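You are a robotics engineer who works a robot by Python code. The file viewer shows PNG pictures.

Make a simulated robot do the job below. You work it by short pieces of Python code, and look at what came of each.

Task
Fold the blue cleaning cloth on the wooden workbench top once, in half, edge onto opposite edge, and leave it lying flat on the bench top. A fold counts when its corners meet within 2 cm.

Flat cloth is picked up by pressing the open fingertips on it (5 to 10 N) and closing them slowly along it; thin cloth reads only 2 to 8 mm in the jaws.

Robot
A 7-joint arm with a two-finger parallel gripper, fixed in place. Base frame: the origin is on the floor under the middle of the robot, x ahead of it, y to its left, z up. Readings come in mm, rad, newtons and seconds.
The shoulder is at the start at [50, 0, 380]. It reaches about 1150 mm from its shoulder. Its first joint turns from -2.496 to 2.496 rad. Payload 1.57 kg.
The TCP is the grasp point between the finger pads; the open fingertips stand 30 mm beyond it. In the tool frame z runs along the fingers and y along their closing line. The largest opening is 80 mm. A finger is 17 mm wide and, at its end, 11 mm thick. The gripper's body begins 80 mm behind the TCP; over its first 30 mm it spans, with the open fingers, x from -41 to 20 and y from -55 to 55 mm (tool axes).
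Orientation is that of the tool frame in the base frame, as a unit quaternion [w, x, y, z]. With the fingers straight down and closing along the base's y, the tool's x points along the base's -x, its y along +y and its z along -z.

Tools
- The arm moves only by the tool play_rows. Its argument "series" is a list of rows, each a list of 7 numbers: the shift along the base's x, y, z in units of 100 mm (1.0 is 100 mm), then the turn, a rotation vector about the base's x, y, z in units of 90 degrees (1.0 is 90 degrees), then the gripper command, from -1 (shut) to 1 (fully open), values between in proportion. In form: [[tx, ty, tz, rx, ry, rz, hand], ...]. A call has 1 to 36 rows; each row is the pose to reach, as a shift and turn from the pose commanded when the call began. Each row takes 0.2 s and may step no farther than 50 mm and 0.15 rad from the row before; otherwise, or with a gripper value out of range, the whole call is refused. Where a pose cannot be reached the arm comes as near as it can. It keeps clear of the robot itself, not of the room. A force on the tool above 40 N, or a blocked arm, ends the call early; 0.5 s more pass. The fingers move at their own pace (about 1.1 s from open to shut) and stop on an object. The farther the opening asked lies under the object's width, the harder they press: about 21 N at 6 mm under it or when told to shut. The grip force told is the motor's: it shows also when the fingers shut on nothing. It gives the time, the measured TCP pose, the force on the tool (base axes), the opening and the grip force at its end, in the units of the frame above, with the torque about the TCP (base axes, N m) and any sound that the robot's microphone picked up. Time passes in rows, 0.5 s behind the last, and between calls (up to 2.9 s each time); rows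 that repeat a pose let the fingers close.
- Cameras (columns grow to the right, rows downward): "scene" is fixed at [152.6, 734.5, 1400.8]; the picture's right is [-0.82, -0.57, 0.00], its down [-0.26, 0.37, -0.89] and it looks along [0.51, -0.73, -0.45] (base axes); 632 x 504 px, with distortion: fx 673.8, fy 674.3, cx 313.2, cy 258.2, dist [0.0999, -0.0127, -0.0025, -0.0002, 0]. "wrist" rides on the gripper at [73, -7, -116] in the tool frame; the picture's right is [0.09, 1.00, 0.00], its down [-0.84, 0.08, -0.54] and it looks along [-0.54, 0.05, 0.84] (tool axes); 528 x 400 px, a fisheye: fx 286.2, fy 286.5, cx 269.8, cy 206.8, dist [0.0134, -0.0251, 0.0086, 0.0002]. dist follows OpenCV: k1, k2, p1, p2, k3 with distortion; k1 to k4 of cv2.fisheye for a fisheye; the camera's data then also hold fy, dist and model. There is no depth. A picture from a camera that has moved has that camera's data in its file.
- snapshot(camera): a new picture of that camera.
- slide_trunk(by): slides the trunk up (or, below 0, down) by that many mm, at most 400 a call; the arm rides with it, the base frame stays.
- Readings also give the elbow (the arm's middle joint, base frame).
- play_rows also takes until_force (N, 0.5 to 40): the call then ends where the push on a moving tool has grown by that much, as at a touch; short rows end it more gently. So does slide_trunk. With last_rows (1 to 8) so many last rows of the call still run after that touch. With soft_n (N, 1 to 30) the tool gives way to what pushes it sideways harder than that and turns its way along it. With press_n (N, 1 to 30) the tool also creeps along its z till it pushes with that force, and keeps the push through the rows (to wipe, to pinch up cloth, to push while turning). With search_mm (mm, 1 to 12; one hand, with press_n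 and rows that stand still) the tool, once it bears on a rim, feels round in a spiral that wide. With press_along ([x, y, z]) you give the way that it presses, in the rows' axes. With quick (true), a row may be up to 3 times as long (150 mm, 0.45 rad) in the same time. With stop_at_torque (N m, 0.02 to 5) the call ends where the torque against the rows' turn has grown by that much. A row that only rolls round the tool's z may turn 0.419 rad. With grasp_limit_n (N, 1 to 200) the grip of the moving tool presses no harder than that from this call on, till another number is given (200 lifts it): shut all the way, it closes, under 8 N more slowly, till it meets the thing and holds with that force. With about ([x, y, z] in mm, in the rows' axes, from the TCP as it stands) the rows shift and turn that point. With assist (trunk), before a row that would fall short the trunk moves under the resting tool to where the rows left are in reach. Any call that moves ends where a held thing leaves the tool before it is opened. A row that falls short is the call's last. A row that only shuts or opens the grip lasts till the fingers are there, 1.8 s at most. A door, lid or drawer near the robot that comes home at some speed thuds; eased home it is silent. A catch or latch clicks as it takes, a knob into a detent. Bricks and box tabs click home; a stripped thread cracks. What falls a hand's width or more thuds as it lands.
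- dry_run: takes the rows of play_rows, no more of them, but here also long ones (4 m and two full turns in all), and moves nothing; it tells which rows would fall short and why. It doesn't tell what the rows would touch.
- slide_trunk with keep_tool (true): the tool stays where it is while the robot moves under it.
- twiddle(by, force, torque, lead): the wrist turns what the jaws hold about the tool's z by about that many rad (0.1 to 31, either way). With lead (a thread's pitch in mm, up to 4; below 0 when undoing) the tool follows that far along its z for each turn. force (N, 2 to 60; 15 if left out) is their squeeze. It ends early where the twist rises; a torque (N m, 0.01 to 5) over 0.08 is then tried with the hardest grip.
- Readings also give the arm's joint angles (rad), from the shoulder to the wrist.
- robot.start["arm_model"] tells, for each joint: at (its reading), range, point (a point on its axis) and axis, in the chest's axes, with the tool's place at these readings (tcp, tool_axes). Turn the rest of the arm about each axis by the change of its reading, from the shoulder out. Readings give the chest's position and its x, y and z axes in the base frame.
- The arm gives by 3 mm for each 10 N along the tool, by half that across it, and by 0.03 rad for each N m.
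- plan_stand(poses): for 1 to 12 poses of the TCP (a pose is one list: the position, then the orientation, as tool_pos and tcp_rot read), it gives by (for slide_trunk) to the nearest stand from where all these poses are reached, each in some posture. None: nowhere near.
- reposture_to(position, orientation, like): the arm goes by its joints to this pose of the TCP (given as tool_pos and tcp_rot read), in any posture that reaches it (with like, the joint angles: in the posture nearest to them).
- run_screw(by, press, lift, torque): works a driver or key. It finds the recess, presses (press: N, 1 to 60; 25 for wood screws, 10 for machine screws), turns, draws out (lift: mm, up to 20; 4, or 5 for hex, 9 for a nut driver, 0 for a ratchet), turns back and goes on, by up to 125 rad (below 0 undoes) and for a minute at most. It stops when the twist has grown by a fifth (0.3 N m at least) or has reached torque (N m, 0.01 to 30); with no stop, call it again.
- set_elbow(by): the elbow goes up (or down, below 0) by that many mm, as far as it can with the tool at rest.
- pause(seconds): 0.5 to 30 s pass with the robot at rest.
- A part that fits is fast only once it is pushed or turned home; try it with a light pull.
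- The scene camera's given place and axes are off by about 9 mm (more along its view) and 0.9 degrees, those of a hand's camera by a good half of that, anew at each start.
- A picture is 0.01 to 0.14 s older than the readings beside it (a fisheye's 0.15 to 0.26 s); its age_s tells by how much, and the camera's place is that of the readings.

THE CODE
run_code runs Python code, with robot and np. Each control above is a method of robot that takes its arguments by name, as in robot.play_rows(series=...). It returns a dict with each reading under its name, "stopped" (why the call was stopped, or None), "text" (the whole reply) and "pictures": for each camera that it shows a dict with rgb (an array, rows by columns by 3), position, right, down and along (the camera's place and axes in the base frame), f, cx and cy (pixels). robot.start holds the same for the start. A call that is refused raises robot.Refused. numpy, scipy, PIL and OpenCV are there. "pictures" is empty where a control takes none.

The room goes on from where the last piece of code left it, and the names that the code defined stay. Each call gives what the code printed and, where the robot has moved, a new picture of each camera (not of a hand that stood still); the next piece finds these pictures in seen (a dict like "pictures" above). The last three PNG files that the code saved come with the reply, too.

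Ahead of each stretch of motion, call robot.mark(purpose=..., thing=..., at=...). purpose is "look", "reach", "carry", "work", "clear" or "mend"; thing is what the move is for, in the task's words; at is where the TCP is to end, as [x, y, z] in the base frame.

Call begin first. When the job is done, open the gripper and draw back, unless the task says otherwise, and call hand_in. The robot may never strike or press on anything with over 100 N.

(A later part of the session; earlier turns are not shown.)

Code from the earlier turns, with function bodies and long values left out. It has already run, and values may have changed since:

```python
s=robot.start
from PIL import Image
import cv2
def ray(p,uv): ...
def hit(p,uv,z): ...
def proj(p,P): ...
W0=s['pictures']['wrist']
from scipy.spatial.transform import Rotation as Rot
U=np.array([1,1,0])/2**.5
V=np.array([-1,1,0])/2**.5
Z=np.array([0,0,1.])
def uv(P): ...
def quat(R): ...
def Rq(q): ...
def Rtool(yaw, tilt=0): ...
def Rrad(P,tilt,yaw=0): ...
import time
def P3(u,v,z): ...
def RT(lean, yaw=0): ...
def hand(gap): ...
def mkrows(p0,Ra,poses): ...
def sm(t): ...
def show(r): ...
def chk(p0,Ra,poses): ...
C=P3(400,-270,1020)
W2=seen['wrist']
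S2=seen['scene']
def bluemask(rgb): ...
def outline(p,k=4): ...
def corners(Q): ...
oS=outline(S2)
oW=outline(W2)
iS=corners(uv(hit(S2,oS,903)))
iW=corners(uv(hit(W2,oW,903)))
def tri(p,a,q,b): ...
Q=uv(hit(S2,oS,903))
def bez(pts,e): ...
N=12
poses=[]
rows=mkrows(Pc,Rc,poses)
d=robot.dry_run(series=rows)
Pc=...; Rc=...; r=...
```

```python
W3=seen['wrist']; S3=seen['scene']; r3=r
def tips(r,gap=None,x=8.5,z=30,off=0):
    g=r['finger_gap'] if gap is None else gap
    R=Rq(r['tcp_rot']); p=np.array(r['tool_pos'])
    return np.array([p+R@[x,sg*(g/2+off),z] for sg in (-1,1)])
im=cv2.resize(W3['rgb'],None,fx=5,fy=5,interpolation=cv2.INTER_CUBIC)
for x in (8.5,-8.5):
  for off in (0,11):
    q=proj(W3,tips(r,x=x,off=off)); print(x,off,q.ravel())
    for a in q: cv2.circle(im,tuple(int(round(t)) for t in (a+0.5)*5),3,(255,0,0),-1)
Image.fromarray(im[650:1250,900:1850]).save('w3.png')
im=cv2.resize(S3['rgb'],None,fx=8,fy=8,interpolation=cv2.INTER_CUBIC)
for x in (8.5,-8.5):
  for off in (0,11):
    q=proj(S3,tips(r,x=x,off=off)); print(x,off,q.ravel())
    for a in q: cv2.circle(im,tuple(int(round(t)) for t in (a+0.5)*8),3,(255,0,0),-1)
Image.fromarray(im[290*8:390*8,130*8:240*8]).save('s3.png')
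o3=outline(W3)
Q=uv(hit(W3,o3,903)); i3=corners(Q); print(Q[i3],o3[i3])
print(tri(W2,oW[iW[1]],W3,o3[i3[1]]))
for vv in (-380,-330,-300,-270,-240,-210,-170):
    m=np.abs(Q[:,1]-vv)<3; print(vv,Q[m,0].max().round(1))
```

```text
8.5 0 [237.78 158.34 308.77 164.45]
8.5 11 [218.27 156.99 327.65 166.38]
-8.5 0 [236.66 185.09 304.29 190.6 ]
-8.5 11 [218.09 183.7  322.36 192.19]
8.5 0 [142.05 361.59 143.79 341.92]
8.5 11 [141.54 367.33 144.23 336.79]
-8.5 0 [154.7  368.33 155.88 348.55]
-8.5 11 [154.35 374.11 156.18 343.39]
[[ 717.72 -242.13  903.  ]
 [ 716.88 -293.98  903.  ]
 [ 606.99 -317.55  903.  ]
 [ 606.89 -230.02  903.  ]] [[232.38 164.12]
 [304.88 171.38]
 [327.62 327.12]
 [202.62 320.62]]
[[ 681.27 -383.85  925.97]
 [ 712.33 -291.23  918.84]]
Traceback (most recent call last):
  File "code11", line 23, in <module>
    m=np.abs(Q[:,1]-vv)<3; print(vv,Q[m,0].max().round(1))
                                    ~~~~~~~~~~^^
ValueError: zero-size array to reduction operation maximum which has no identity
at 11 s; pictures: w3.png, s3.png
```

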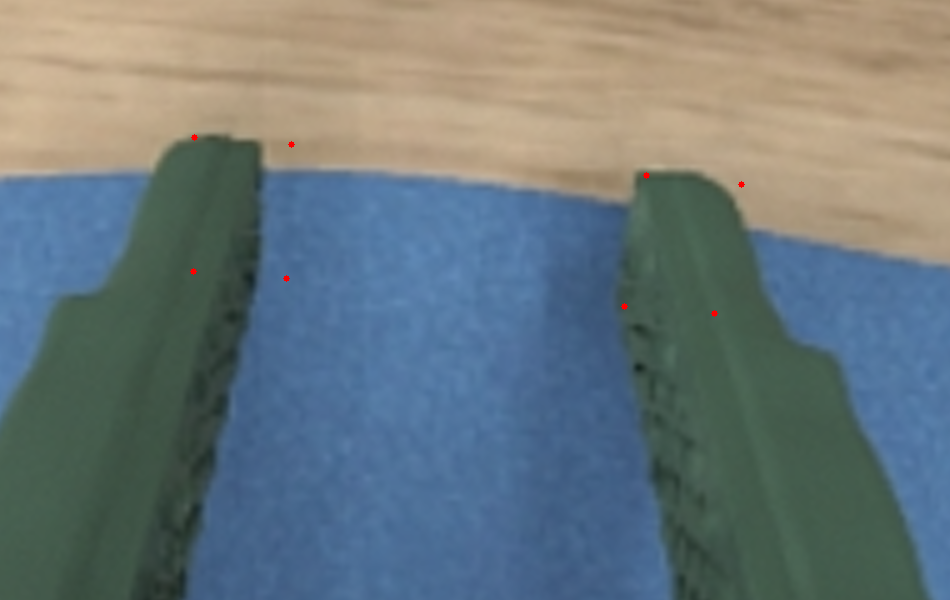

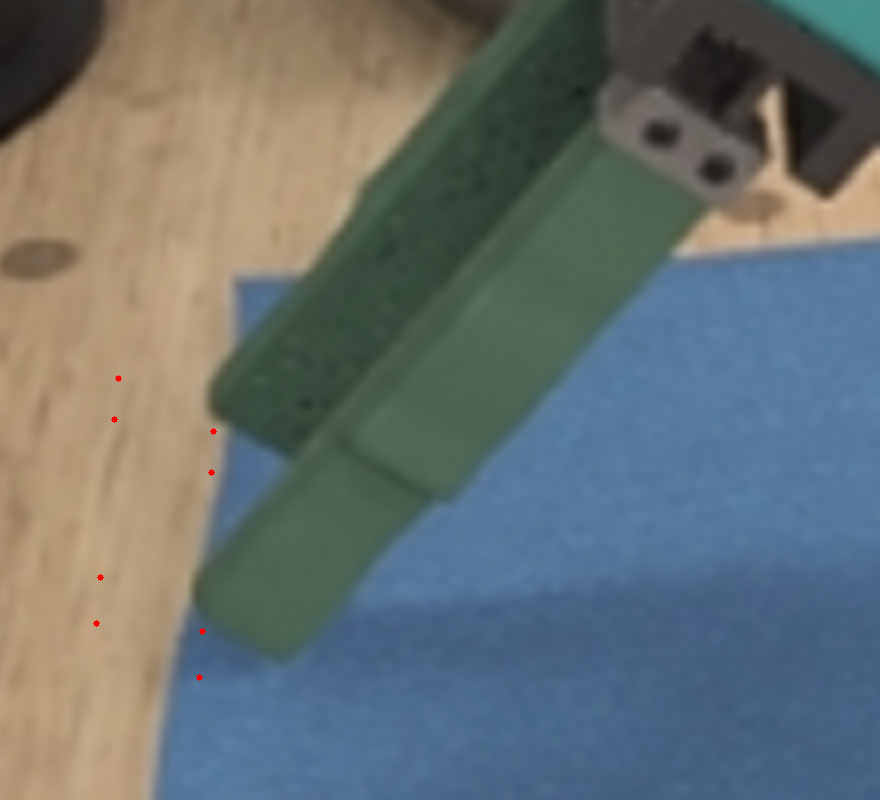

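```python
from scipy.optimize import least_squares
def blob(p,uv0,w=6):
    g=p['rgb'].astype(float).mean(2); x,y=int(round(uv0[0])),int(round(uv0[1]))
    y0=max(0,y-w); a=g[y0:y+w+1,x-w:x+w+1]; t=np.clip(np.median(a)-a-0.4*(np.median(a)-a.min()),0,None)
    yy,xx=np.mgrid[y0:y+w+1,x-w:x+w+1]; return np.array([(t*xx).sum()/t.sum(),(t*yy).sum()/t.sum()])
def subc(p,uv0):
    g=(p['rgb'][...,2].astype(np.float32)-p['rgb'][...,0])
    c=cv2.cornerSubPix(g,np.array([[uv0]],np.float32),(4,4),(-1,-1),(3,50,0.01)); return c[0,0].astype(float)
r2={'tool_pos':[473.4,90.4,1021.3],'tcp_rot':[-0.144,0.855,0.352,0.352],'finger_gap':39.9}
obs=[] # name,cam,pix
for n,c,p in [('A',S2,(134.5,322.5)),('B',S2,(224,316)),('E',S2,(100,392)),('F',S2,(25,425)),('A',W3,(439,152.5)),('B',W3,(437.5,298.5)),('E',W3,(264,98)),('F',W3,(220,28.5)),('B',W2,(386,58))]:
    obs.append((n,c,blob(c,p,7 if n in 'AB' else 5)))
for n,c,p in [('FL',S2,(151,452.5)),('FR',S2,(159.5,324.5)),('NR',S2,(336,308.5)),('NL',S2,(380,423)),('FR',W2,(368.5,13)),('NR',W2,(397,176)),('NL',W2,(146.4,158.6)),('FL',W3,(110.5,167.5)),('FR',W3,(430,189))]:
    obs.append((n,c,subc(c,p)))
for o in obs: print(o[0],o[1]['model'],o[2])
names=sorted({o[0] for o in obs})
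def corr(p,x):
    R=np.array([p['right'],p['down'],p['along']]).T
    q=dict(p); q['position']=np.array(p['position'])+R@x[:3]
    R2=R@Rot.from_rotvec(x[3:6]).as_matrix(); q['right'],q['down'],q['along']=R2.T; return q
tipobs=[(W3,tips(r3)[0],(232.0,157.8)),(W3,tips(r3)[1],(306.5,163.8)),
        (W0,tips(s)[0],(196.3,156.0)),(W0,tips(s)[1],(342.0,167.3)),
        (S3,tips(r3,z=28,off=9)[0],(153.6,363.2)),(S3,tips(r3,x=-8.5,z=28,off=9)[0],(165.5,372.5)),(S3,tips(r3)[1],(155.8,339.5))]
def res(x):
    cs,cw,z=x[:6],x[6:12],x[12]; pts=dict(zip(names,x[13:].reshape(-1,2))); out=[]
    for n,c,p in obs:
        cc=corr(c,cw if c['model']=='fisheye' else cs)
        out+=list((proj(cc,P3(*pts[n],z+(1.5 if len(n)==2 else 0)))[0]-p)/0.8)
    for c,P,p in tipobs:
        cc=corr(c,cw if c['model']=='fisheye' else cs); out+=list((proj(cc,P)[0]-p)/1.5)
    out+=list(cs[:3]/7)+list(cs[3:]/0.012)+list(cw[:3]/4)+list(cw[3:]/0.007)
    return np.array(out)
x0=np.r_[np.zeros(12),903,np.concatenate([uv(hit(S2,[[o for o in obs if o[0]==n][0][2]],903))[0,:2] for n in names])]
sol=least_squares(res,x0,x_scale=np.r_[[1]*3,[.002]*3,[1]*3,[.002]*3,np.ones(len(x0)-12)])
CS,CW,ZB=sol.x[:6],sol.x[6:12],sol.x[12]
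print(CS[:3],np.degrees(CS[3:]),CW[:3],np.degrees(CW[3:]),ZB); print(dict(zip(names,sol.x[13:].reshape(-1,2).round(1).tolist()))); print(sol.fun)
def cal(p): return corr(p,CW if p['model']=='fisheye' else CS)
Q0=uv(hit(cal(S2),oS,ZB+1.5))
for vv in (-380,-330,-300,-270,-240,-210,-170):
    m=np.abs(Q0[:,1]-vv)<3; print(vv,Q0[m,0].max().round(1),Q0[m,0].min().round(1))
print(uv(hit(cal(W3),o3[i3],ZB+1.5)))
print('bench edge',uv(hit(cal(S2),[[299,189],[345,297],[425,503]],ZB)))
```

```text
A radial [134.03 321.94]
B radial [224.35 319.43]
E radial [100.27 392.22]
F radial [ 24.84 424.91]
A fisheye [438.27 150.55]
B fisheye [437.28 298.6 ]
E fisheye [263.59  97.58]
F fisheye [219.73  27.97]
B fisheye [385.67  58.06]
FL radial [150.47 452.7 ]
FR radial [159.12 324.25]
NR radial [335.64 307.94]
NL radial [380.66 423.3 ]
FR fisheye [368.36  12.82]
NR fisheye [397.14 176.13]
NL fisheye [145.88 159.08]
FL fisheye [109.89 167.16]
FR fisheye [429.57 188.84]
[-0.75  4.35 -6.08] [ 0.4  -0.81 -0.48] [1.32 1.04 4.95] [0.2  0.01 0.39] 897.4198833275268
{'A': [749.0, -414.6], 'B': [625.1, -411.4], 'E': [774.6, -262.4], 'F': [847.6, -217.8], 'FL': [711.1, -148.9], 'FR': [713.7, -400.7], 'NL': [461.7, -153.2], 'NR': [464.2, -405.6]}
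[-0.63  1.04 -0.67 -3.65  0.3   0.48  0.42  0.31  0.4   0.45 -0.82  0.21
  0.19 -0.19  0.1  -0.48 -0.81  0.02 -0.43 -0.47  0.    0.88  0.4   0.79
  0.17  0.76  0.08 -0.04  0.43 -0.28  0.53  0.02 -0.27  0.24  0.3   0.03
  1.32 -1.06  0.47 -1.22 -0.19  1.22 -1.91  0.89  0.26  0.16  0.66 -1.44
 -0.41  0.86 -0.11  0.62 -0.87  0.58 -1.18 -0.7   0.33  0.26  1.24  0.5
  0.02  0.98]
-380 712.9 465.9
-330 714.2 465.5
-300 717.5 465.1
-270 719.0 465.8
-240 718.1 467.5
-210 715.2 467.8
-170 711.5 463.5
[[ 718.19 -244.01  898.92]
 [ 717.   -295.67  898.92]
 [ 607.47 -318.32  898.92]
 [ 607.91 -231.28  898.92]]
bench edge [[ 449.04 -899.49  897.42]
 [ 444.03 -439.02  897.42]
 [ 447.31  -39.16  897.42]]
at 11 s; pictures: none, as the robot has not moved
```

```python
print(Rq(r['tcp_rot'])[:,1]*100)
G=P3(693.7,-276,940)
poses=[(bez([Pc,P3(693.7,-276,950),G],e),Rc,40) for e in (0.25,0.5,0.75,1)]+[(G-Z*d,Rc,40) for d in (4,7,9,11,13,15,17,19,21)]
rows=mkrows(Pc,Rc,poses)
d=robot.dry_run(series=rows); print(d['text'])
if 'every row' in d['text']:
    robot.mark(purpose='reach',thing='blue cleaning cloth',at=[float(x) for x in P3(693.7,-276,927)])
    r=robot.play_rows(series=rows,until_force=3); show(r)
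    print(Rq(r['tcp_rot'])[:,1]*100, uv(tips(r,x=-8.5)))
```

```text
[ 70.65 -70.77   0.6 ]
every row is in reach
t: 14.0
tool_pos: [683.4, 293.5, 929.4]
tcp_rot: [-0.131, 0.865, 0.359, 0.324]
contact_force: [-0.6, -0.6, 0.0]
wrist_torque: [0.03, -0.02, 0.02]
finger_gap: 39.9
grip_force: 0.0
joint angles: [-0.08, 0.209, -0.099, 0.066, 0.496, 0.52, 2.779]
elbow: [360.4, 90.0, 1026.7]
joints allow a turn about the tool's z of: [0.175, -5.934]
trunk travel left (down, up): [-200.0, 10.0]
chest position: [0.3, 1.6, 565.1]
chest axes: [[1.0, 0.0, -0.002], [0.0, 1.0, -0.0018], [0.002, 0.0018, 1.0]]
stopped in row 10: the force on the tool changed by as much as was asked; the commanded pose now lies on the row's line, as far along as the tool got
uvz [[ 690.77 -275.7   929.4 ]] stopped stopped in row 10: the force on the tool changed by as much as was asked; the commanded pose now lies on the row's line, as far along as the tool got
[ 70.65 -70.77   0.6 ] [[ 704.02 -255.93  901.05]
 [ 703.99 -295.83  901.29]]
at 14 s; pictures: scene, wrist
```

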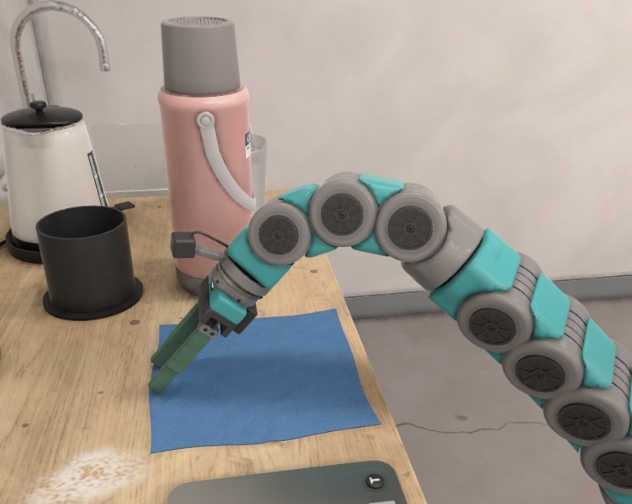

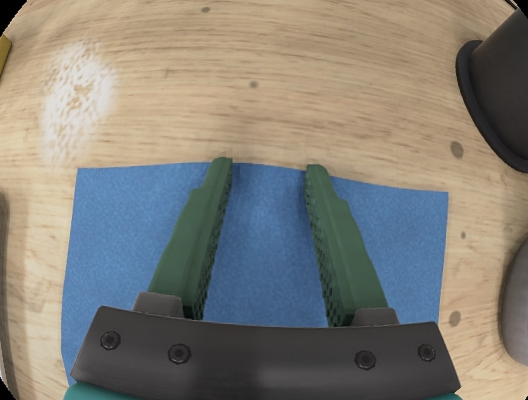

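```python
robot.mark(purpose='work',thing='blue cleaning cloth',at=[float(x) for x in r['tool_pos']])
rows=[[0,0,0,0,0,0,hand(g)] for g in (40,40,40,40,36,32,28,24,20,16,12,8,4,0,0)]
r=robot.play_rows(series=rows,press_n=7,press_along=[0,0,-1]); show(r)
def crops(tag,sb=(120,250,420,480),wb=(40,100,490,340)):
    a=Image.fromarray(seen['scene']['rgb']).crop(sb); a.resize((a.width*4,a.height*4),Image.LANCZOS).save(f's_{tag}.png')
    a=Image.fromarray(seen['wrist']['rgb']).crop(wb); a.resize((a.width*3,a.height*3),Image.LANCZOS).save(f'w_{tag}.png')
def snap(tag,**k):
    global seen
    seen={c:robot.snapshot(camera=c)['pictures'][c] for c in ('scene','wrist')}
    crops(tag,**k); return seen
P4=snap('pinch')
```

```text
t: 20.0
tool_pos: [683.0, 293.1, 929.1]
tcp_rot: [-0.132, 0.866, 0.357, 0.324]
contact_force: [-0.3, -0.5, 7.5]
mean force: [0.48, 0.08, 6.79]
wrist_torque: [0.06, -0.08, -0.06]
finger_gap: 2.8
grip_force: 20.9
joint angles: [-0.082, 0.209, -0.099, 0.07, 0.494, 0.517, 2.782]
elbow: [359.1, 88.5, 1025.3]
joints allow a turn about the tool's z of: [0.175, -5.934]
trunk travel left (down, up): [-200.0, 10.0]
chest position: [1.6, 1.5, 564.3]
chest axes: [[1.0, 0.0, -0.0013], [0.0, 1.0, -0.0014], [0.0013, 0.0014, 1.0]]
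uvz [[ 690.21 -275.7   929.1 ]] stopped None
at 20 s; pictures: scene, wrist, s_pinch.png, w_pinch.png
```

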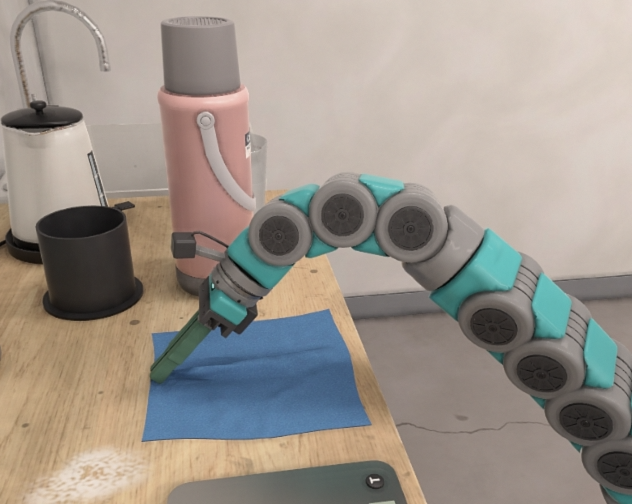

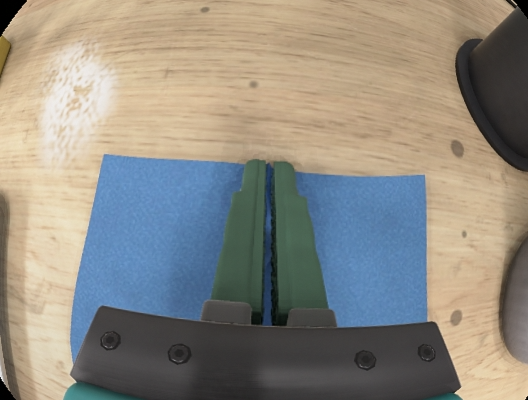

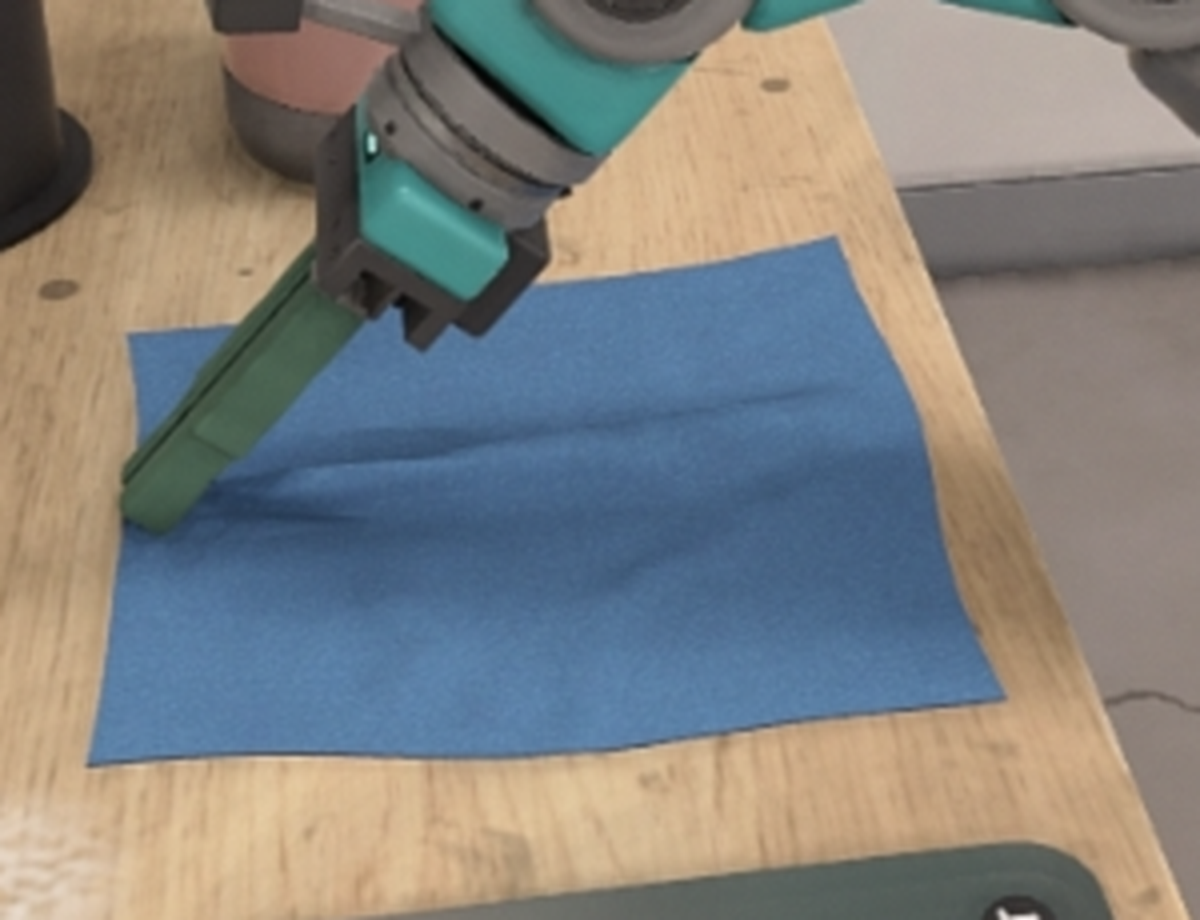

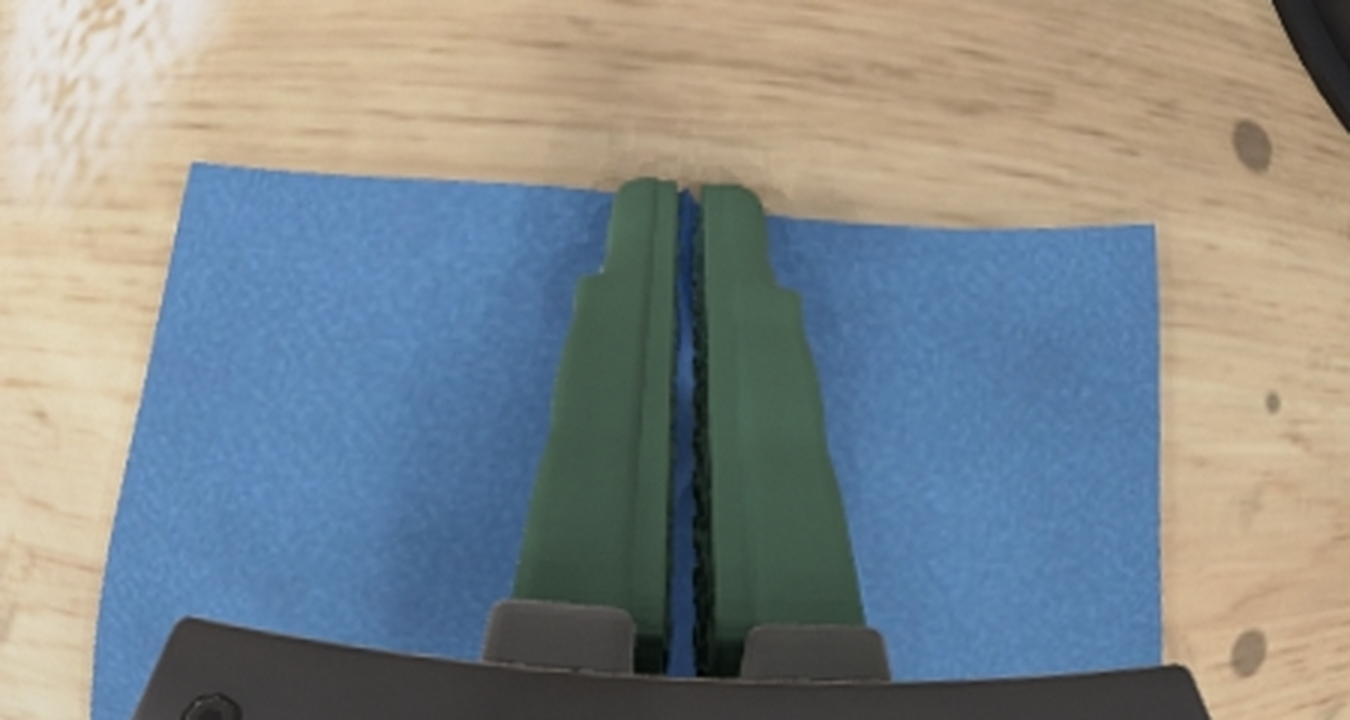

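```python
ZB=898.5
def clothc(p,z=None):
    o=outline(p); Q=uv(hit(cal(p),o,ZB+1.5 if z is None else z)); return Q[corners(Q)][:,:2]
print(clothc(P4['scene']))
gp=np.array([0,0,22.])
def pose(u,v,h,lean,g=0,yaw=0):
    R=RT(lean,yaw); return (P3(u,v,ZB+h)-R@gp,R,g)
def go(poses,purpose,**k):
    global r
    p0=np.array(r['tool_pos']); Ra=Rq(r['tcp_rot'])
    chk(p0,Ra,poses); rows=mkrows(p0,Ra,poses)
    d=robot.dry_run(series=rows)
    if 'every row' not in d['text']: print(d['text']); return False
    robot.mark(purpose=purpose,thing='blue cleaning cloth',at=[float(x) for x in poses[-1][0]])
    r=robot.play_rows(series=rows,**k); show(r)
    print('grip pt',uv(np.array(r['tool_pos'])+Rq(r['tcp_rot'])@gp)-[0,0,ZB]); return True
poses=[]
for i in range(1,11):
    e=i/10; q=bez([(704.6,14),(703,50),(678,80)],e)
    poses.append(pose(q[0],-276,q[1],41+13*e))
go(poses,'work')
P5=snap('l1',wb=(0,60,528,340))
```

```text
[[ 720.41 -167.93]
 [ 635.41 -384.51]
 [ 476.34 -404.05]
 [ 474.06 -153.46]]
max step 7.594336821556723 0.023936252631542115
t: 23.2
tool_pos: [663.5, 273.7, 989.3]
tcp_rot: [-0.171, 0.823, 0.342, 0.42]
contact_force: [-0.1, -0.5, -0.9]
wrist_torque: [0.01, 0.03, -0.02]
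finger_gap: 2.6
grip_force: 20.9
joint angles: [-0.131, 0.131, -0.042, 0.169, 0.576, 0.415, 2.602]
elbow: [297.3, 58.9, 1062.4]
joints allow a turn about the tool's z of: [0.349, -5.585]
trunk travel left (down, up): [-200.0, 10.0]
chest position: [1.8, 1.6, 564.3]
chest axes: [[1.0, 0.0, -0.0016], [0.0, 1.0, -0.0016], [0.0016, 0.0016, 1.0]]
uvz [[ 662.7  -275.63  989.3 ]] stopped None
grip pt [[ 680.48 -275.72   77.85]]
at 23 s; pictures: scene, wrist, s_l1.png, w_l1.png
```

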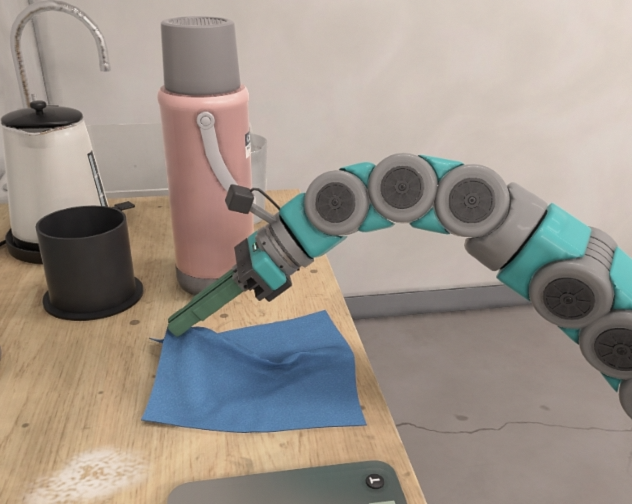

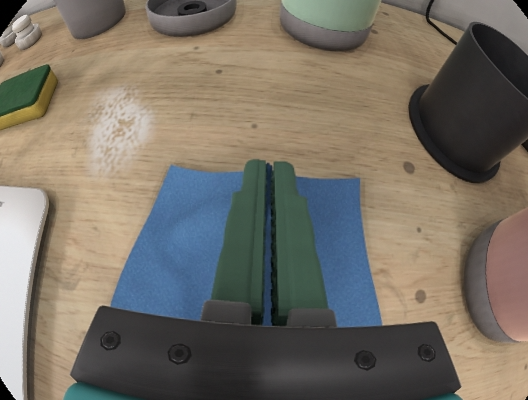

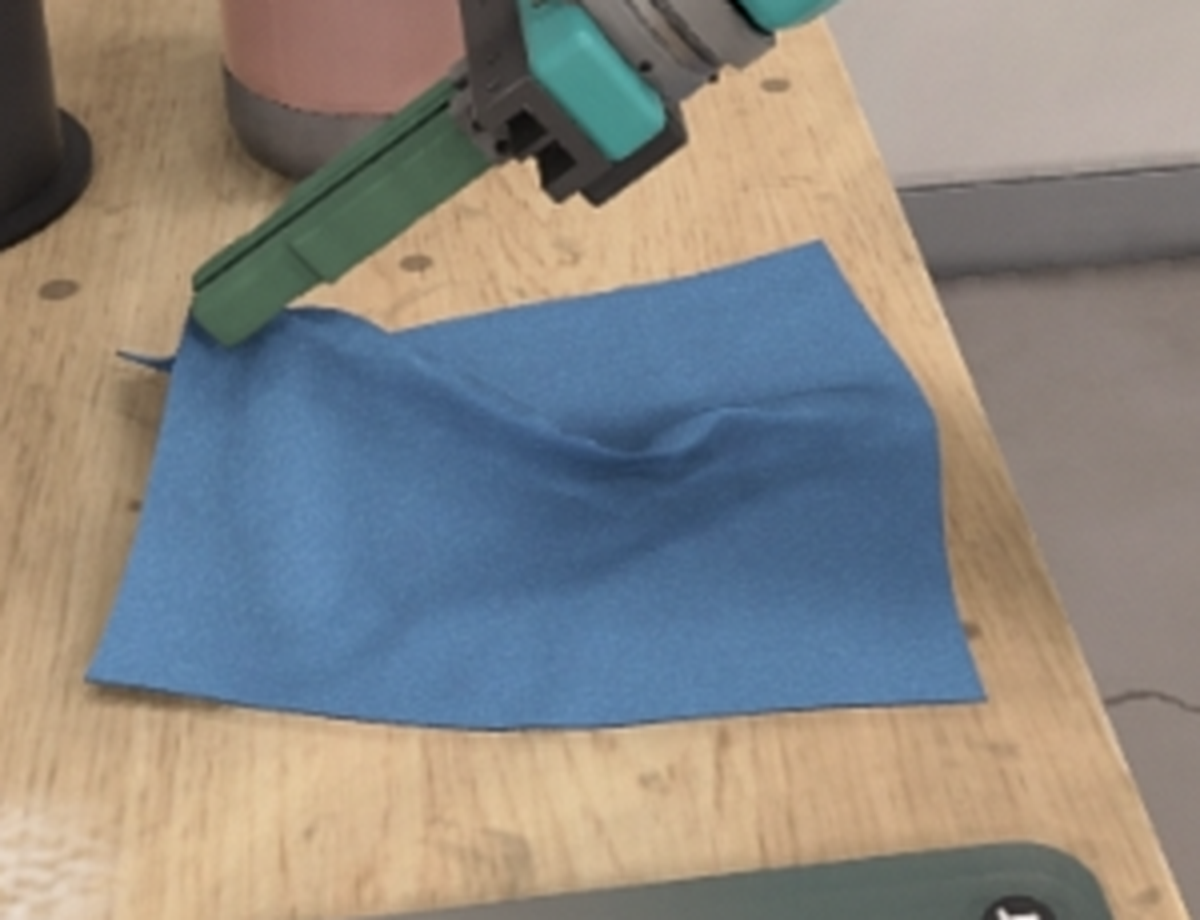

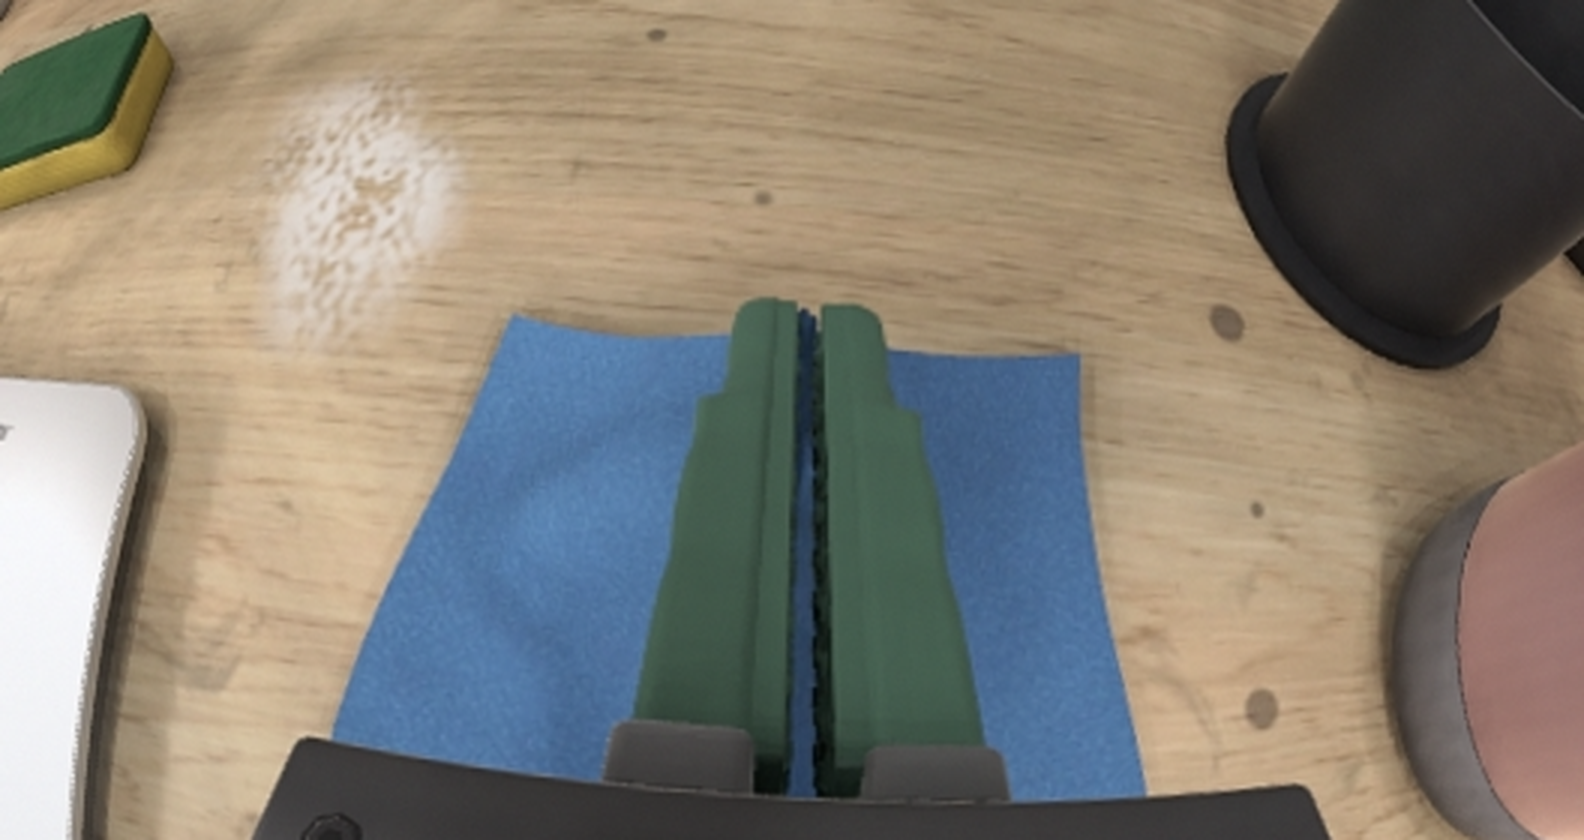

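```python
S5,W5=cal(P5['scene']),cal(P5['wrist'])
def sp(x,y,sb=(120,250)): return (sb[0]+x/4-0.5,sb[1]+y/4-0.5)
def wp(x,y,wb=(0,60)): return (wb[0]+x/3-0.5,wb[1]+y/3-0.5)
print(tri(S5,sp(85,682),W5,wp(513,314))-[0,0,ZB]); print(tri(S5,sp(116,352),W5,wp(1081,353))-[0,0,ZB])
print(uv(hit(S5,[sp(821,240),sp(986,701),sp(935,415),sp(945,550)],ZB+1.5)))
import shutil,os
print(shutil.which('gcc'),shutil.which('cc'),os.cpu_count())
import scipy; print(scipy.__version__,np.__version__)
```

```text
[[ 723.29 -195.18    6.4 ]
 [ 724.85 -195.52    7.12]]
[[ 724.41 -356.84    9.43]
 [ 725.36 -357.14   10.09]]
[[ 480.97 -403.72  900.  ]
 [ 478.54 -153.1   900.  ]
 [ 463.49 -289.93  900.  ]
 [ 475.34 -220.61  900.  ]]
None None 2
1.16.1 2.3.5
at 23 s; pictures: none, as the robot has not moved
```

```python
src = r'''
import numpy as np, scipy.sparse as sp, copy
from scipy.spatial import cKDTree
G=9810.
class Cloth:
    def __init__(s,c=22,shear=0.3,mu=0.6,muc=0.6,N=17,L=252.,seed=0):
        s.N=N; h=s.h=L/(N-1); s.mu=mu; s.muc=muc
        I,J=np.meshgrid(np.arange(N),np.arange(N),indexing='ij'); s.I=I.ravel(); s.J=J.ravel()
        s.x=np.c_[717-s.I*h,(s.J-(N-1)/2)*h,np.zeros(N*N)]
        rng=np.random.default_rng(seed); s.x[:,2]+=rng.random(N*N)*.2
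        s.v=np.zeros_like(s.x); idx=np.arange(N*N).reshape(N,N)
        w=np.ones(N); w[[0,-1]]=.6; s.m=(np.outer(w,w).ravel())[:,None]
        K=G*250/0.008/h**2
        E=[(idx[:-1].ravel(),idx[1:].ravel(),K,h),(idx[:,:-1].ravel(),idx[:,1:].ravel(),K,h),
           (idx[:-1,:-1].ravel(),idx[1:,1:].ravel(),K*shear,h*2**.5),(idx[:-1,1:].ravel(),idx[1:,:-1].ravel(),K*shear,h*2**.5)]
        a=np.concatenate([e[0] for e in E]); b=np.concatenate([e[1] for e in E])
        s.k=np.concatenate([np.full(len(e[0]),e[2]) for e in E]); s.l=np.concatenate([np.full(len(e[0]),e[3]) for e in E])
        n=len(a); s.D=sp.csr_matrix((np.r_[np.ones(n),-np.ones(n)],(np.r_[np.arange(n),np.arange(n)],np.r_[a,b])),shape=(n,N*N)); s.DT=s.D.T.tocsr()
        d1=sp.diags([-1,1],[0,1],shape=(N-1,N)); d2=sp.diags([1,-2,1],[0,1,2],shape=(N-2,N)); e=sp.eye(N)
        A=sp.kron(d2,e);B=sp.kron(e,d2);C=sp.kron(d1,d1)
        s.B=((A.T@A+B.T@B+2*C.T@C)*(G*c**3/h**4)).tocsr()
        s.dt=5e-4; s.fix=None; s.box=None; s.t=0; s.damp=5.; s.edge=445
    def normals(s):
        X=s.x.reshape(s.N,s.N,3); n=np.cross(np.gradient(X,axis=0),np.gradient(X,axis=1)).reshape(-1,3); return n/(np.linalg.norm(n,axis=1,keepdims=True)+1e-9)
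    def run(s,T,fn=None):
        n=int(T/s.dt); dt=s.dt; th=4.
        for it in range(n):
            x=s.x; v=s.v
            if it%10==0:
                p=cKDTree(x).query_pairs(s.h*0.8,output_type='ndarray')
                if len(p): p=p[(abs(s.I[p[:,0]]-s.I[p[:,1]])>2)|(abs(s.J[p[:,0]]-s.J[p[:,1]])>2)]
                if len(p):
                    nn=s.normals(); na=nn[p[:,0]]; nb=nn[p[:,1]]; pn=na+nb*np.sign((na*nb).sum(1))[:,None]; pn/=np.linalg.norm(pn,axis=1,keepdims=True)+1e-9
                    pn*=np.sign(((x[p[:,0]]-x[p[:,1]])*pn).sum(1))[:,None]
                    m=len(p); Pm=sp.csr_matrix((np.r_[np.ones(m),-np.ones(m)],(np.r_[p[:,0],p[:,1]],np.r_[np.arange(m),np.arange(m)])),shape=(len(x),m))
                if fn: 
                    tgt,s.box=fn(min(1,(it+10)/n)); 
                    if s.fix is not None: vf=(tgt-x[s.fix])/(10*dt)
            d=s.D@x; l=np.sqrt(np.einsum('ij,ij->i',d,d))
            f=-(s.DT@(d*(s.k*(1-s.l/l))[:,None]+3*(s.D@v)))-s.B@x
            if len(p):
                g=np.einsum('ij,ij->i',x[p[:,0]]-x[p[:,1]],pn); dv=v[p[:,0]]-v[p[:,1]]; vn=np.einsum('ij,ij->i',dv,pn)
                fnn=np.where(g<th,np.maximum(0,2.5e4*(th-g)-60*vn),0); vt=dv-vn[:,None]*pn; sv=np.sqrt(np.einsum('ij,ij->i',vt,vt))+1e-6
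                f+=Pm@(fnn[:,None]*pn-vt*np.minimum(s.muc*fnn/sv,200)[:,None])
            if s.box is not None:
                for (o,R,hs) in s.box:
                    q=(x-o)@R; pen=hs-abs(q); mn=pen.min(1); k=np.nonzero(mn>0)[0]
                    if len(k):
                        ax=pen[k].argmin(1); f[k]+=R.T[ax]*(np.sign(q[k,ax])*np.minimum(mn[k],3)*1e5)[:,None]
            v+=dt*(f/s.m); v[:,2]-=G*dt; v*=1-s.damp*dt
            jn=np.where((x[:,0]>s.edge)&(x[:,2]>-3),np.maximum(0,-(v[:,2]+np.maximum(x[:,2],0)/dt)),0); v[:,2]+=jn
            sv=np.hypot(v[:,0],v[:,1])+1e-9; v[:,:2]*=np.maximum(0,1-s.mu*jn/sv)[:,None]
            if s.fix is not None and fn: v[s.fix]=vf
            x+=dt*v
    def cor(s):
        N=s.N; return s.x[[N-1,0,N*N-1,N*N-N]]
def Rl(l):
    a=np.radians(l); return np.array([[np.cos(a),0,np.sin(a)],[0,-1,0],[np.sin(a),0,-np.cos(a)]])
def fbox(o,R,gap=2.):
    return [(o+R@[0,sg*(gap/2+5.5),8-55],R,np.array([9.5,6.5,55])) for sg in (-1,1)]
def pinch(C):
    N=C.N; c=(N-1)//2; h=C.h
    ids=[(i,j) for i in (0,1) for j in (-1,0,1)]+[(1,-2),(1,2)]
    C.fix=np.array([i*N+c+j for i,j in ids]); x0=C.x[C.fix].copy()
    def fn(t):
        y=x0.copy(); w=h+(1.0-h)*t
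        for k,(i,j) in enumerate(ids):
            zz=2.5*t
            if j==0: y[k,2]=zz+np.sqrt(h*h-w*w)
            elif abs(j)==1: y[k,1]=j*w; y[k,2]=zz
            else: y[k,1]=np.sign(j)*(w+h*np.sqrt(1-(zz/h)**2)); y[k,2]=0
        return y,None
    C.run(0.8,lambda t:fn(t**1.5)); C.run(0.2,lambda t:fn(1))
    C.fix=C.fix[:6]; C.g=np.array([704.6,14-1.5,41.]); C.loc=(C.x[C.fix]-[704.6,0,12.5])@Rl(41)
def move(C,pts,T,gap=2.):
    pts=np.array([C.g]+[list(p) for p in pts],float)
    ln=np.r_[0,np.cumsum(np.linalg.norm(np.diff(pts,axis=0),axis=1)+1e-6)]; ln/=ln[-1]
    def fn(t):
        g=[np.interp(t,ln,pts[:,k]) for k in range(3)]; R=Rl(g[2]); o=np.array([g[0],0,g[1]])
        return (o+C.loc@R.T),fbox(o,R,gap(t) if callable(gap) else gap)
    C.run(T,fn); C.g=pts[-1]
def bez(pts,e):
    pts=[np.array(p,float) for p in pts]
    while len(pts)>1: pts=[(1-e)*a+e*b for a,b in zip(pts,pts[1:])]
    return pts[0]
def prep(**k):
    C=Cloth(**k); pinch(C); C.c1=C.cor().copy()
    move(C,[bez([(704.6,12.5,41),(704,47,47.5),(680.5,76.5,54)],e) for e in np.linspace(.1,1,10)],1.0); move(C,[C.g],.3); C.c2=C.cor().copy(); return C
'''
open('myc.py','w').write(src)
import sys; sys.path.insert(0,'.')
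import myc,importlib; importlib.reload(myc)
np.set_printoptions(precision=0,suppress=True,linewidth=200)
print('seen: pinch F(720,108) N(475,125); lift F(724.5,81,7) N(480,125)')
t=time.time(); M={}
for c in (15,22,30):
  for sh in (0.02,0.3):
    C=myc.prep(c=c,shear=sh); M[c,sh]=C; print(c,sh,C.c1[[0,2]].ravel(),C.c2[[0,2]].ravel(),round(time.time()-t))
```

```text
seen: pinch F(720,108) N(475,125); lift F(724.5,81,7) N(480,125)
15 0.02 [720. 111.  -0. 468. 126.   0.] [722.  79.  -0. 475. 126.   0.] 2
15 0.3 [723. 110.  -0. 472. 127.   0.] [728.  75.   3. 480. 125.   0.] 5
22 0.02 [720. 111.   0. 468. 126.   0.] [722.  80.   0. 475. 126.   0.] 7
22 0.3 [724. 110.   0. 472. 127.   0.] [725.  78.   3. 477. 126.   0.] 10
30 0.02 [720. 111.   0. 468. 126.   0.] [721.  81.   0. 474. 126.   0.] 12
30 0.3 [725. 110.   0. 471. 127.  -0.] [723.  82.   5. 474. 127.  -0.] 15
at 23 s; pictures: none, as the robot has not moved
```

```python
import copy
def render(C,cam,box=(120,250,420,480),k=1.3,bg=None,v0=-276):
    X=C.x; P=X[:,:1]*U+(X[:,1:2]+v0)*V+(X[:,2:]+ZB+1.5)*Z
    q=(proj(cam,P)-box[:2]+.5)*k; N=C.N
    im=np.full((int((box[3]-box[1])*k),int((box[2]-box[0])*k),3),(215,190,150),np.uint8) if bg is None else cv2.resize(bg[box[1]:box[3],box[0]:box[2]],None,fx=k,fy=k)
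    T=[]
    for i in range(N-1):
        for j in range(N-1):
            a=i*N+j; T+=[(a,a+1,a+N),(a+1,a+N+1,a+N)]
    T=np.array(T); c=P[T].mean(1)-cam['position']; n=np.cross(P[T[:,1]]-P[T[:,0]],P[T[:,2]]-P[T[:,0]]); n/=np.linalg.norm(n,axis=1,keepdims=True)
    for t in np.argsort(-(np.linalg.norm(c,axis=1)-3*P[T].mean(1)[:,2])):
        fr=n[t]@c[t]<0; sh=0.45+0.55*abs(n[t]@np.array([0.2,0.2,0.96]))
        col=np.array((80,130,220) if fr else (220,110,90))*sh
        cv2.fillConvexPoly(im,(q[T[t]]*16).astype(np.int32),tuple(float(x) for x in col),cv2.LINE_8,4)
    return im
def release(C,back=40):
    g=C.g.copy(); C.fix=None
    myc.move(C,[g],0.3,gap=lambda t:2+30*t) if False else None
    R=myc.Rl(g[2]); o=np.array([g[0],0,g[1]])
    C.run(0.5,lambda t:(None,myc.fbox(o,R,2+38*t)))
    C.run(0.6,lambda t:(None,myc.fbox(o+np.array([-back*t,0,15*t]),R,40)))
    C.box=None; C.run(0.5)
def err(C): c=C.cor(); return np.r_[c[0]-c[2],c[1]-c[3]]
trajs={'circle':[(640,112,63),(590,125,72),(540,112,78),(500,75,80),(478,18,78)],
       'low':[(630,80,65),(570,65,75),(520,45,80),(478,18,78)],
       'vlow':[(640,60,65),(590,35,75),(530,22,78),(478,18,78)],
       'high':[(640,125,63),(590,160,72),(540,130,78),(500,75,80),(478,18,78)]}
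ims=[]; t=time.time()
for key in [(15,0.3),(22,0.02),(30,0.3)]:
    row=[]
    for n,tr in trajs.items():
        C=copy.deepcopy(M[key]); myc.move(C,tr,2.0); myc.move(C,[C.g],.3); e1=err(C); a=render(C,S5,(190,270,410,450)); release(C)
        print(key,n,e1,err(C),C.cor()[2],round(time.time()-t)); row.append(np.vstack([a,render(C,S5,(190,270,410,450))]))
    ims.append(np.hstack(row))
Image.fromarray(np.vstack(ims)).save('sim.png')
Image.fromarray(np.vstack([np.hstack([render(M[c,sh],S5) for c in (15,22,30)]) for sh in (0.02,0.3)])).save('sim0.png')
```

```text
(15, 0.3) circle [ 87. -45.  25.  64.  33.  28.] [30. -4.  8. 51.  9.  7.] [470. 116.   0.] 6
(15, 0.3) low [ 10. -34.  82.  92.  42.  34.] [ 22. -53.  94.  92.  41.  33.] [451.  84. -78.] 12
(15, 0.3) vlow [  5. -42.  66.  70.  37.  51.] [ -2. -47.  69.  54.  25.  14.] [448.  86. -77.] 17
(15, 0.3) high [ 60. -19.   8.  72.  35.   5.] [14.  9.  8. 63. 15. 10.] [473. 119.   0.] 23
(22, 0.02) circle [ 91. -47.   6.  92.  47.   6.] [63. -0.  8. 63.  0.  8.] [469. 126.   0.] 29
(22, 0.02) low [ 91. -41.   9.  88.  39.   9.] [31. -0.  7. 31.  0.  7.] [465. 126.   0.] 35
(22, 0.02) vlow [ 55. -23.  31.  75.  29.  12.] [-30.   0.  -6. -30.   0.  -6.] [464. 126.   0.] 40
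(22, 0.02) high [ 64. -27.   7.  63.  26.   7.] [31. -0.  8. 31.  0.  8.] [469. 126.   0.] 45
(30, 0.3) circle [ 59. -15.  59. 123.  58.  63.] [  6.   0.  34. 133.  41.  24.] [424. 118. -10.] 52
(30, 0.3) low [  -1. -144.  120.   82.   40.   62.] [   7. -126.  136.   67.   41.   51.] [458. 110. -62.] 59
(30, 0.3) vlow [ 22.  50. 197.  37.  56. 126.] [ 39.  58. 232.  72.  53. 128.] [ 451.   69. -201.] 64
(30, 0.3) high [ 29. -24.  45. 163. 105.  39.] [ 33.  -5.  11. 201.  86.  37.] [437. 129.  -2.] 70
at 23 s; pictures: sim.png, sim0.png
```

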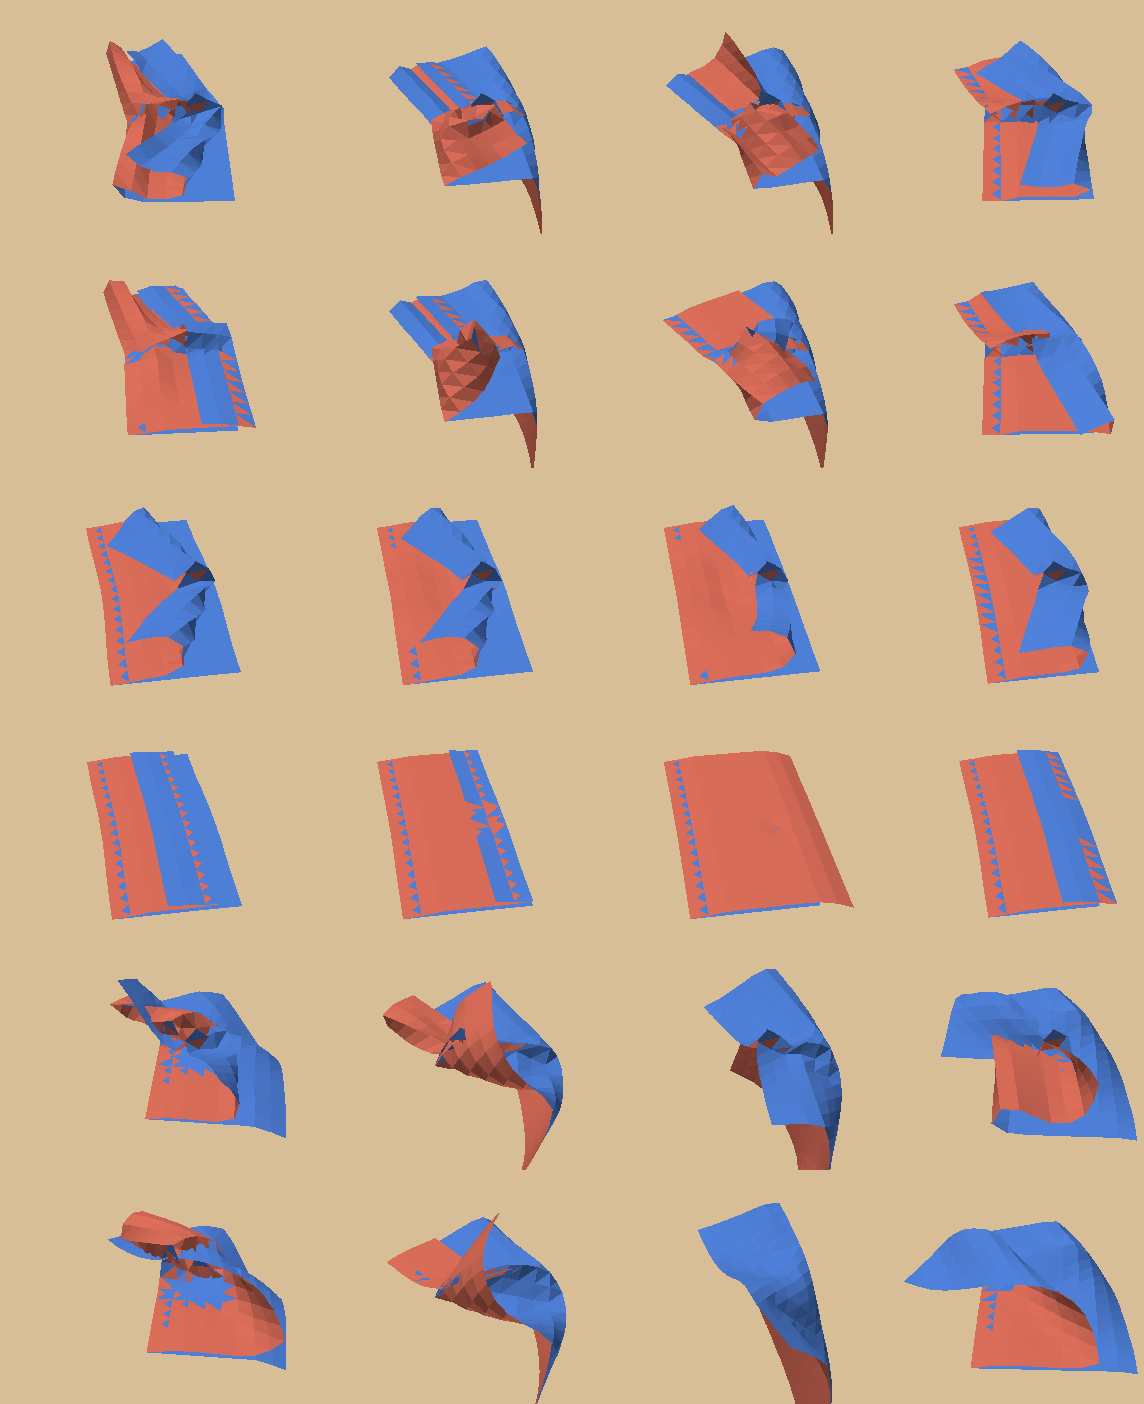

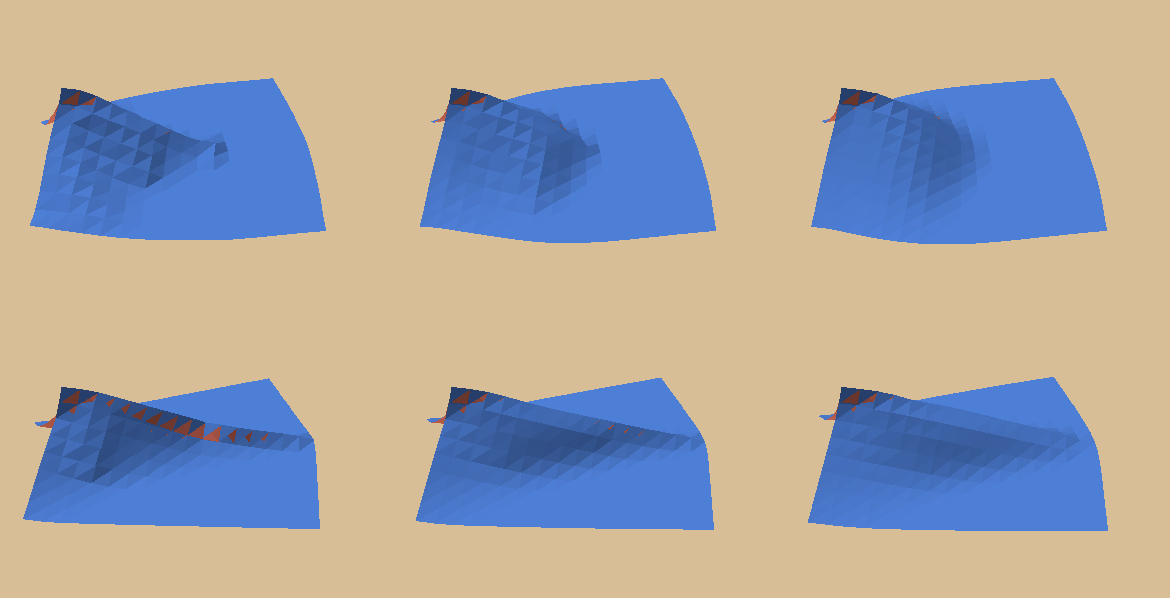

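```python
def avg(cam,n=6):
    ps=[robot.snapshot(camera=cam)['pictures'][cam] for _ in range(n)]
    q=dict(ps[-1]); q['rgb']=np.mean([p['rgb'] for p in ps],0).round().astype(np.uint8); return q
def enh(p,box,k):
    a=p['rgb'][box[1]:box[3],box[0]:box[2]]; m=bluemask(a)>0
    g=a.astype(float).mean(2); lo,hi=np.percentile(g[m],[0.5,99.8])
    g=cv2.GaussianBlur(g,(0,0),0.7)
    g=np.clip((g-lo)/(hi-lo),0,1)*255
    return cv2.resize(g.astype(np.uint8),None,fx=k,fy=k,interpolation=cv2.INTER_CUBIC)
A5=avg('scene',8)
Image.fromarray(np.vstack([enh(S2,(135,300,390,460),4),enh(P4['scene'],(135,300,390,450),4)])).save('e0.png')
Image.fromarray(enh(A5,(135,300,380,440),6)).save('e1.png')
```

```text
at 23 s; pictures: e0.png, e1.png
```

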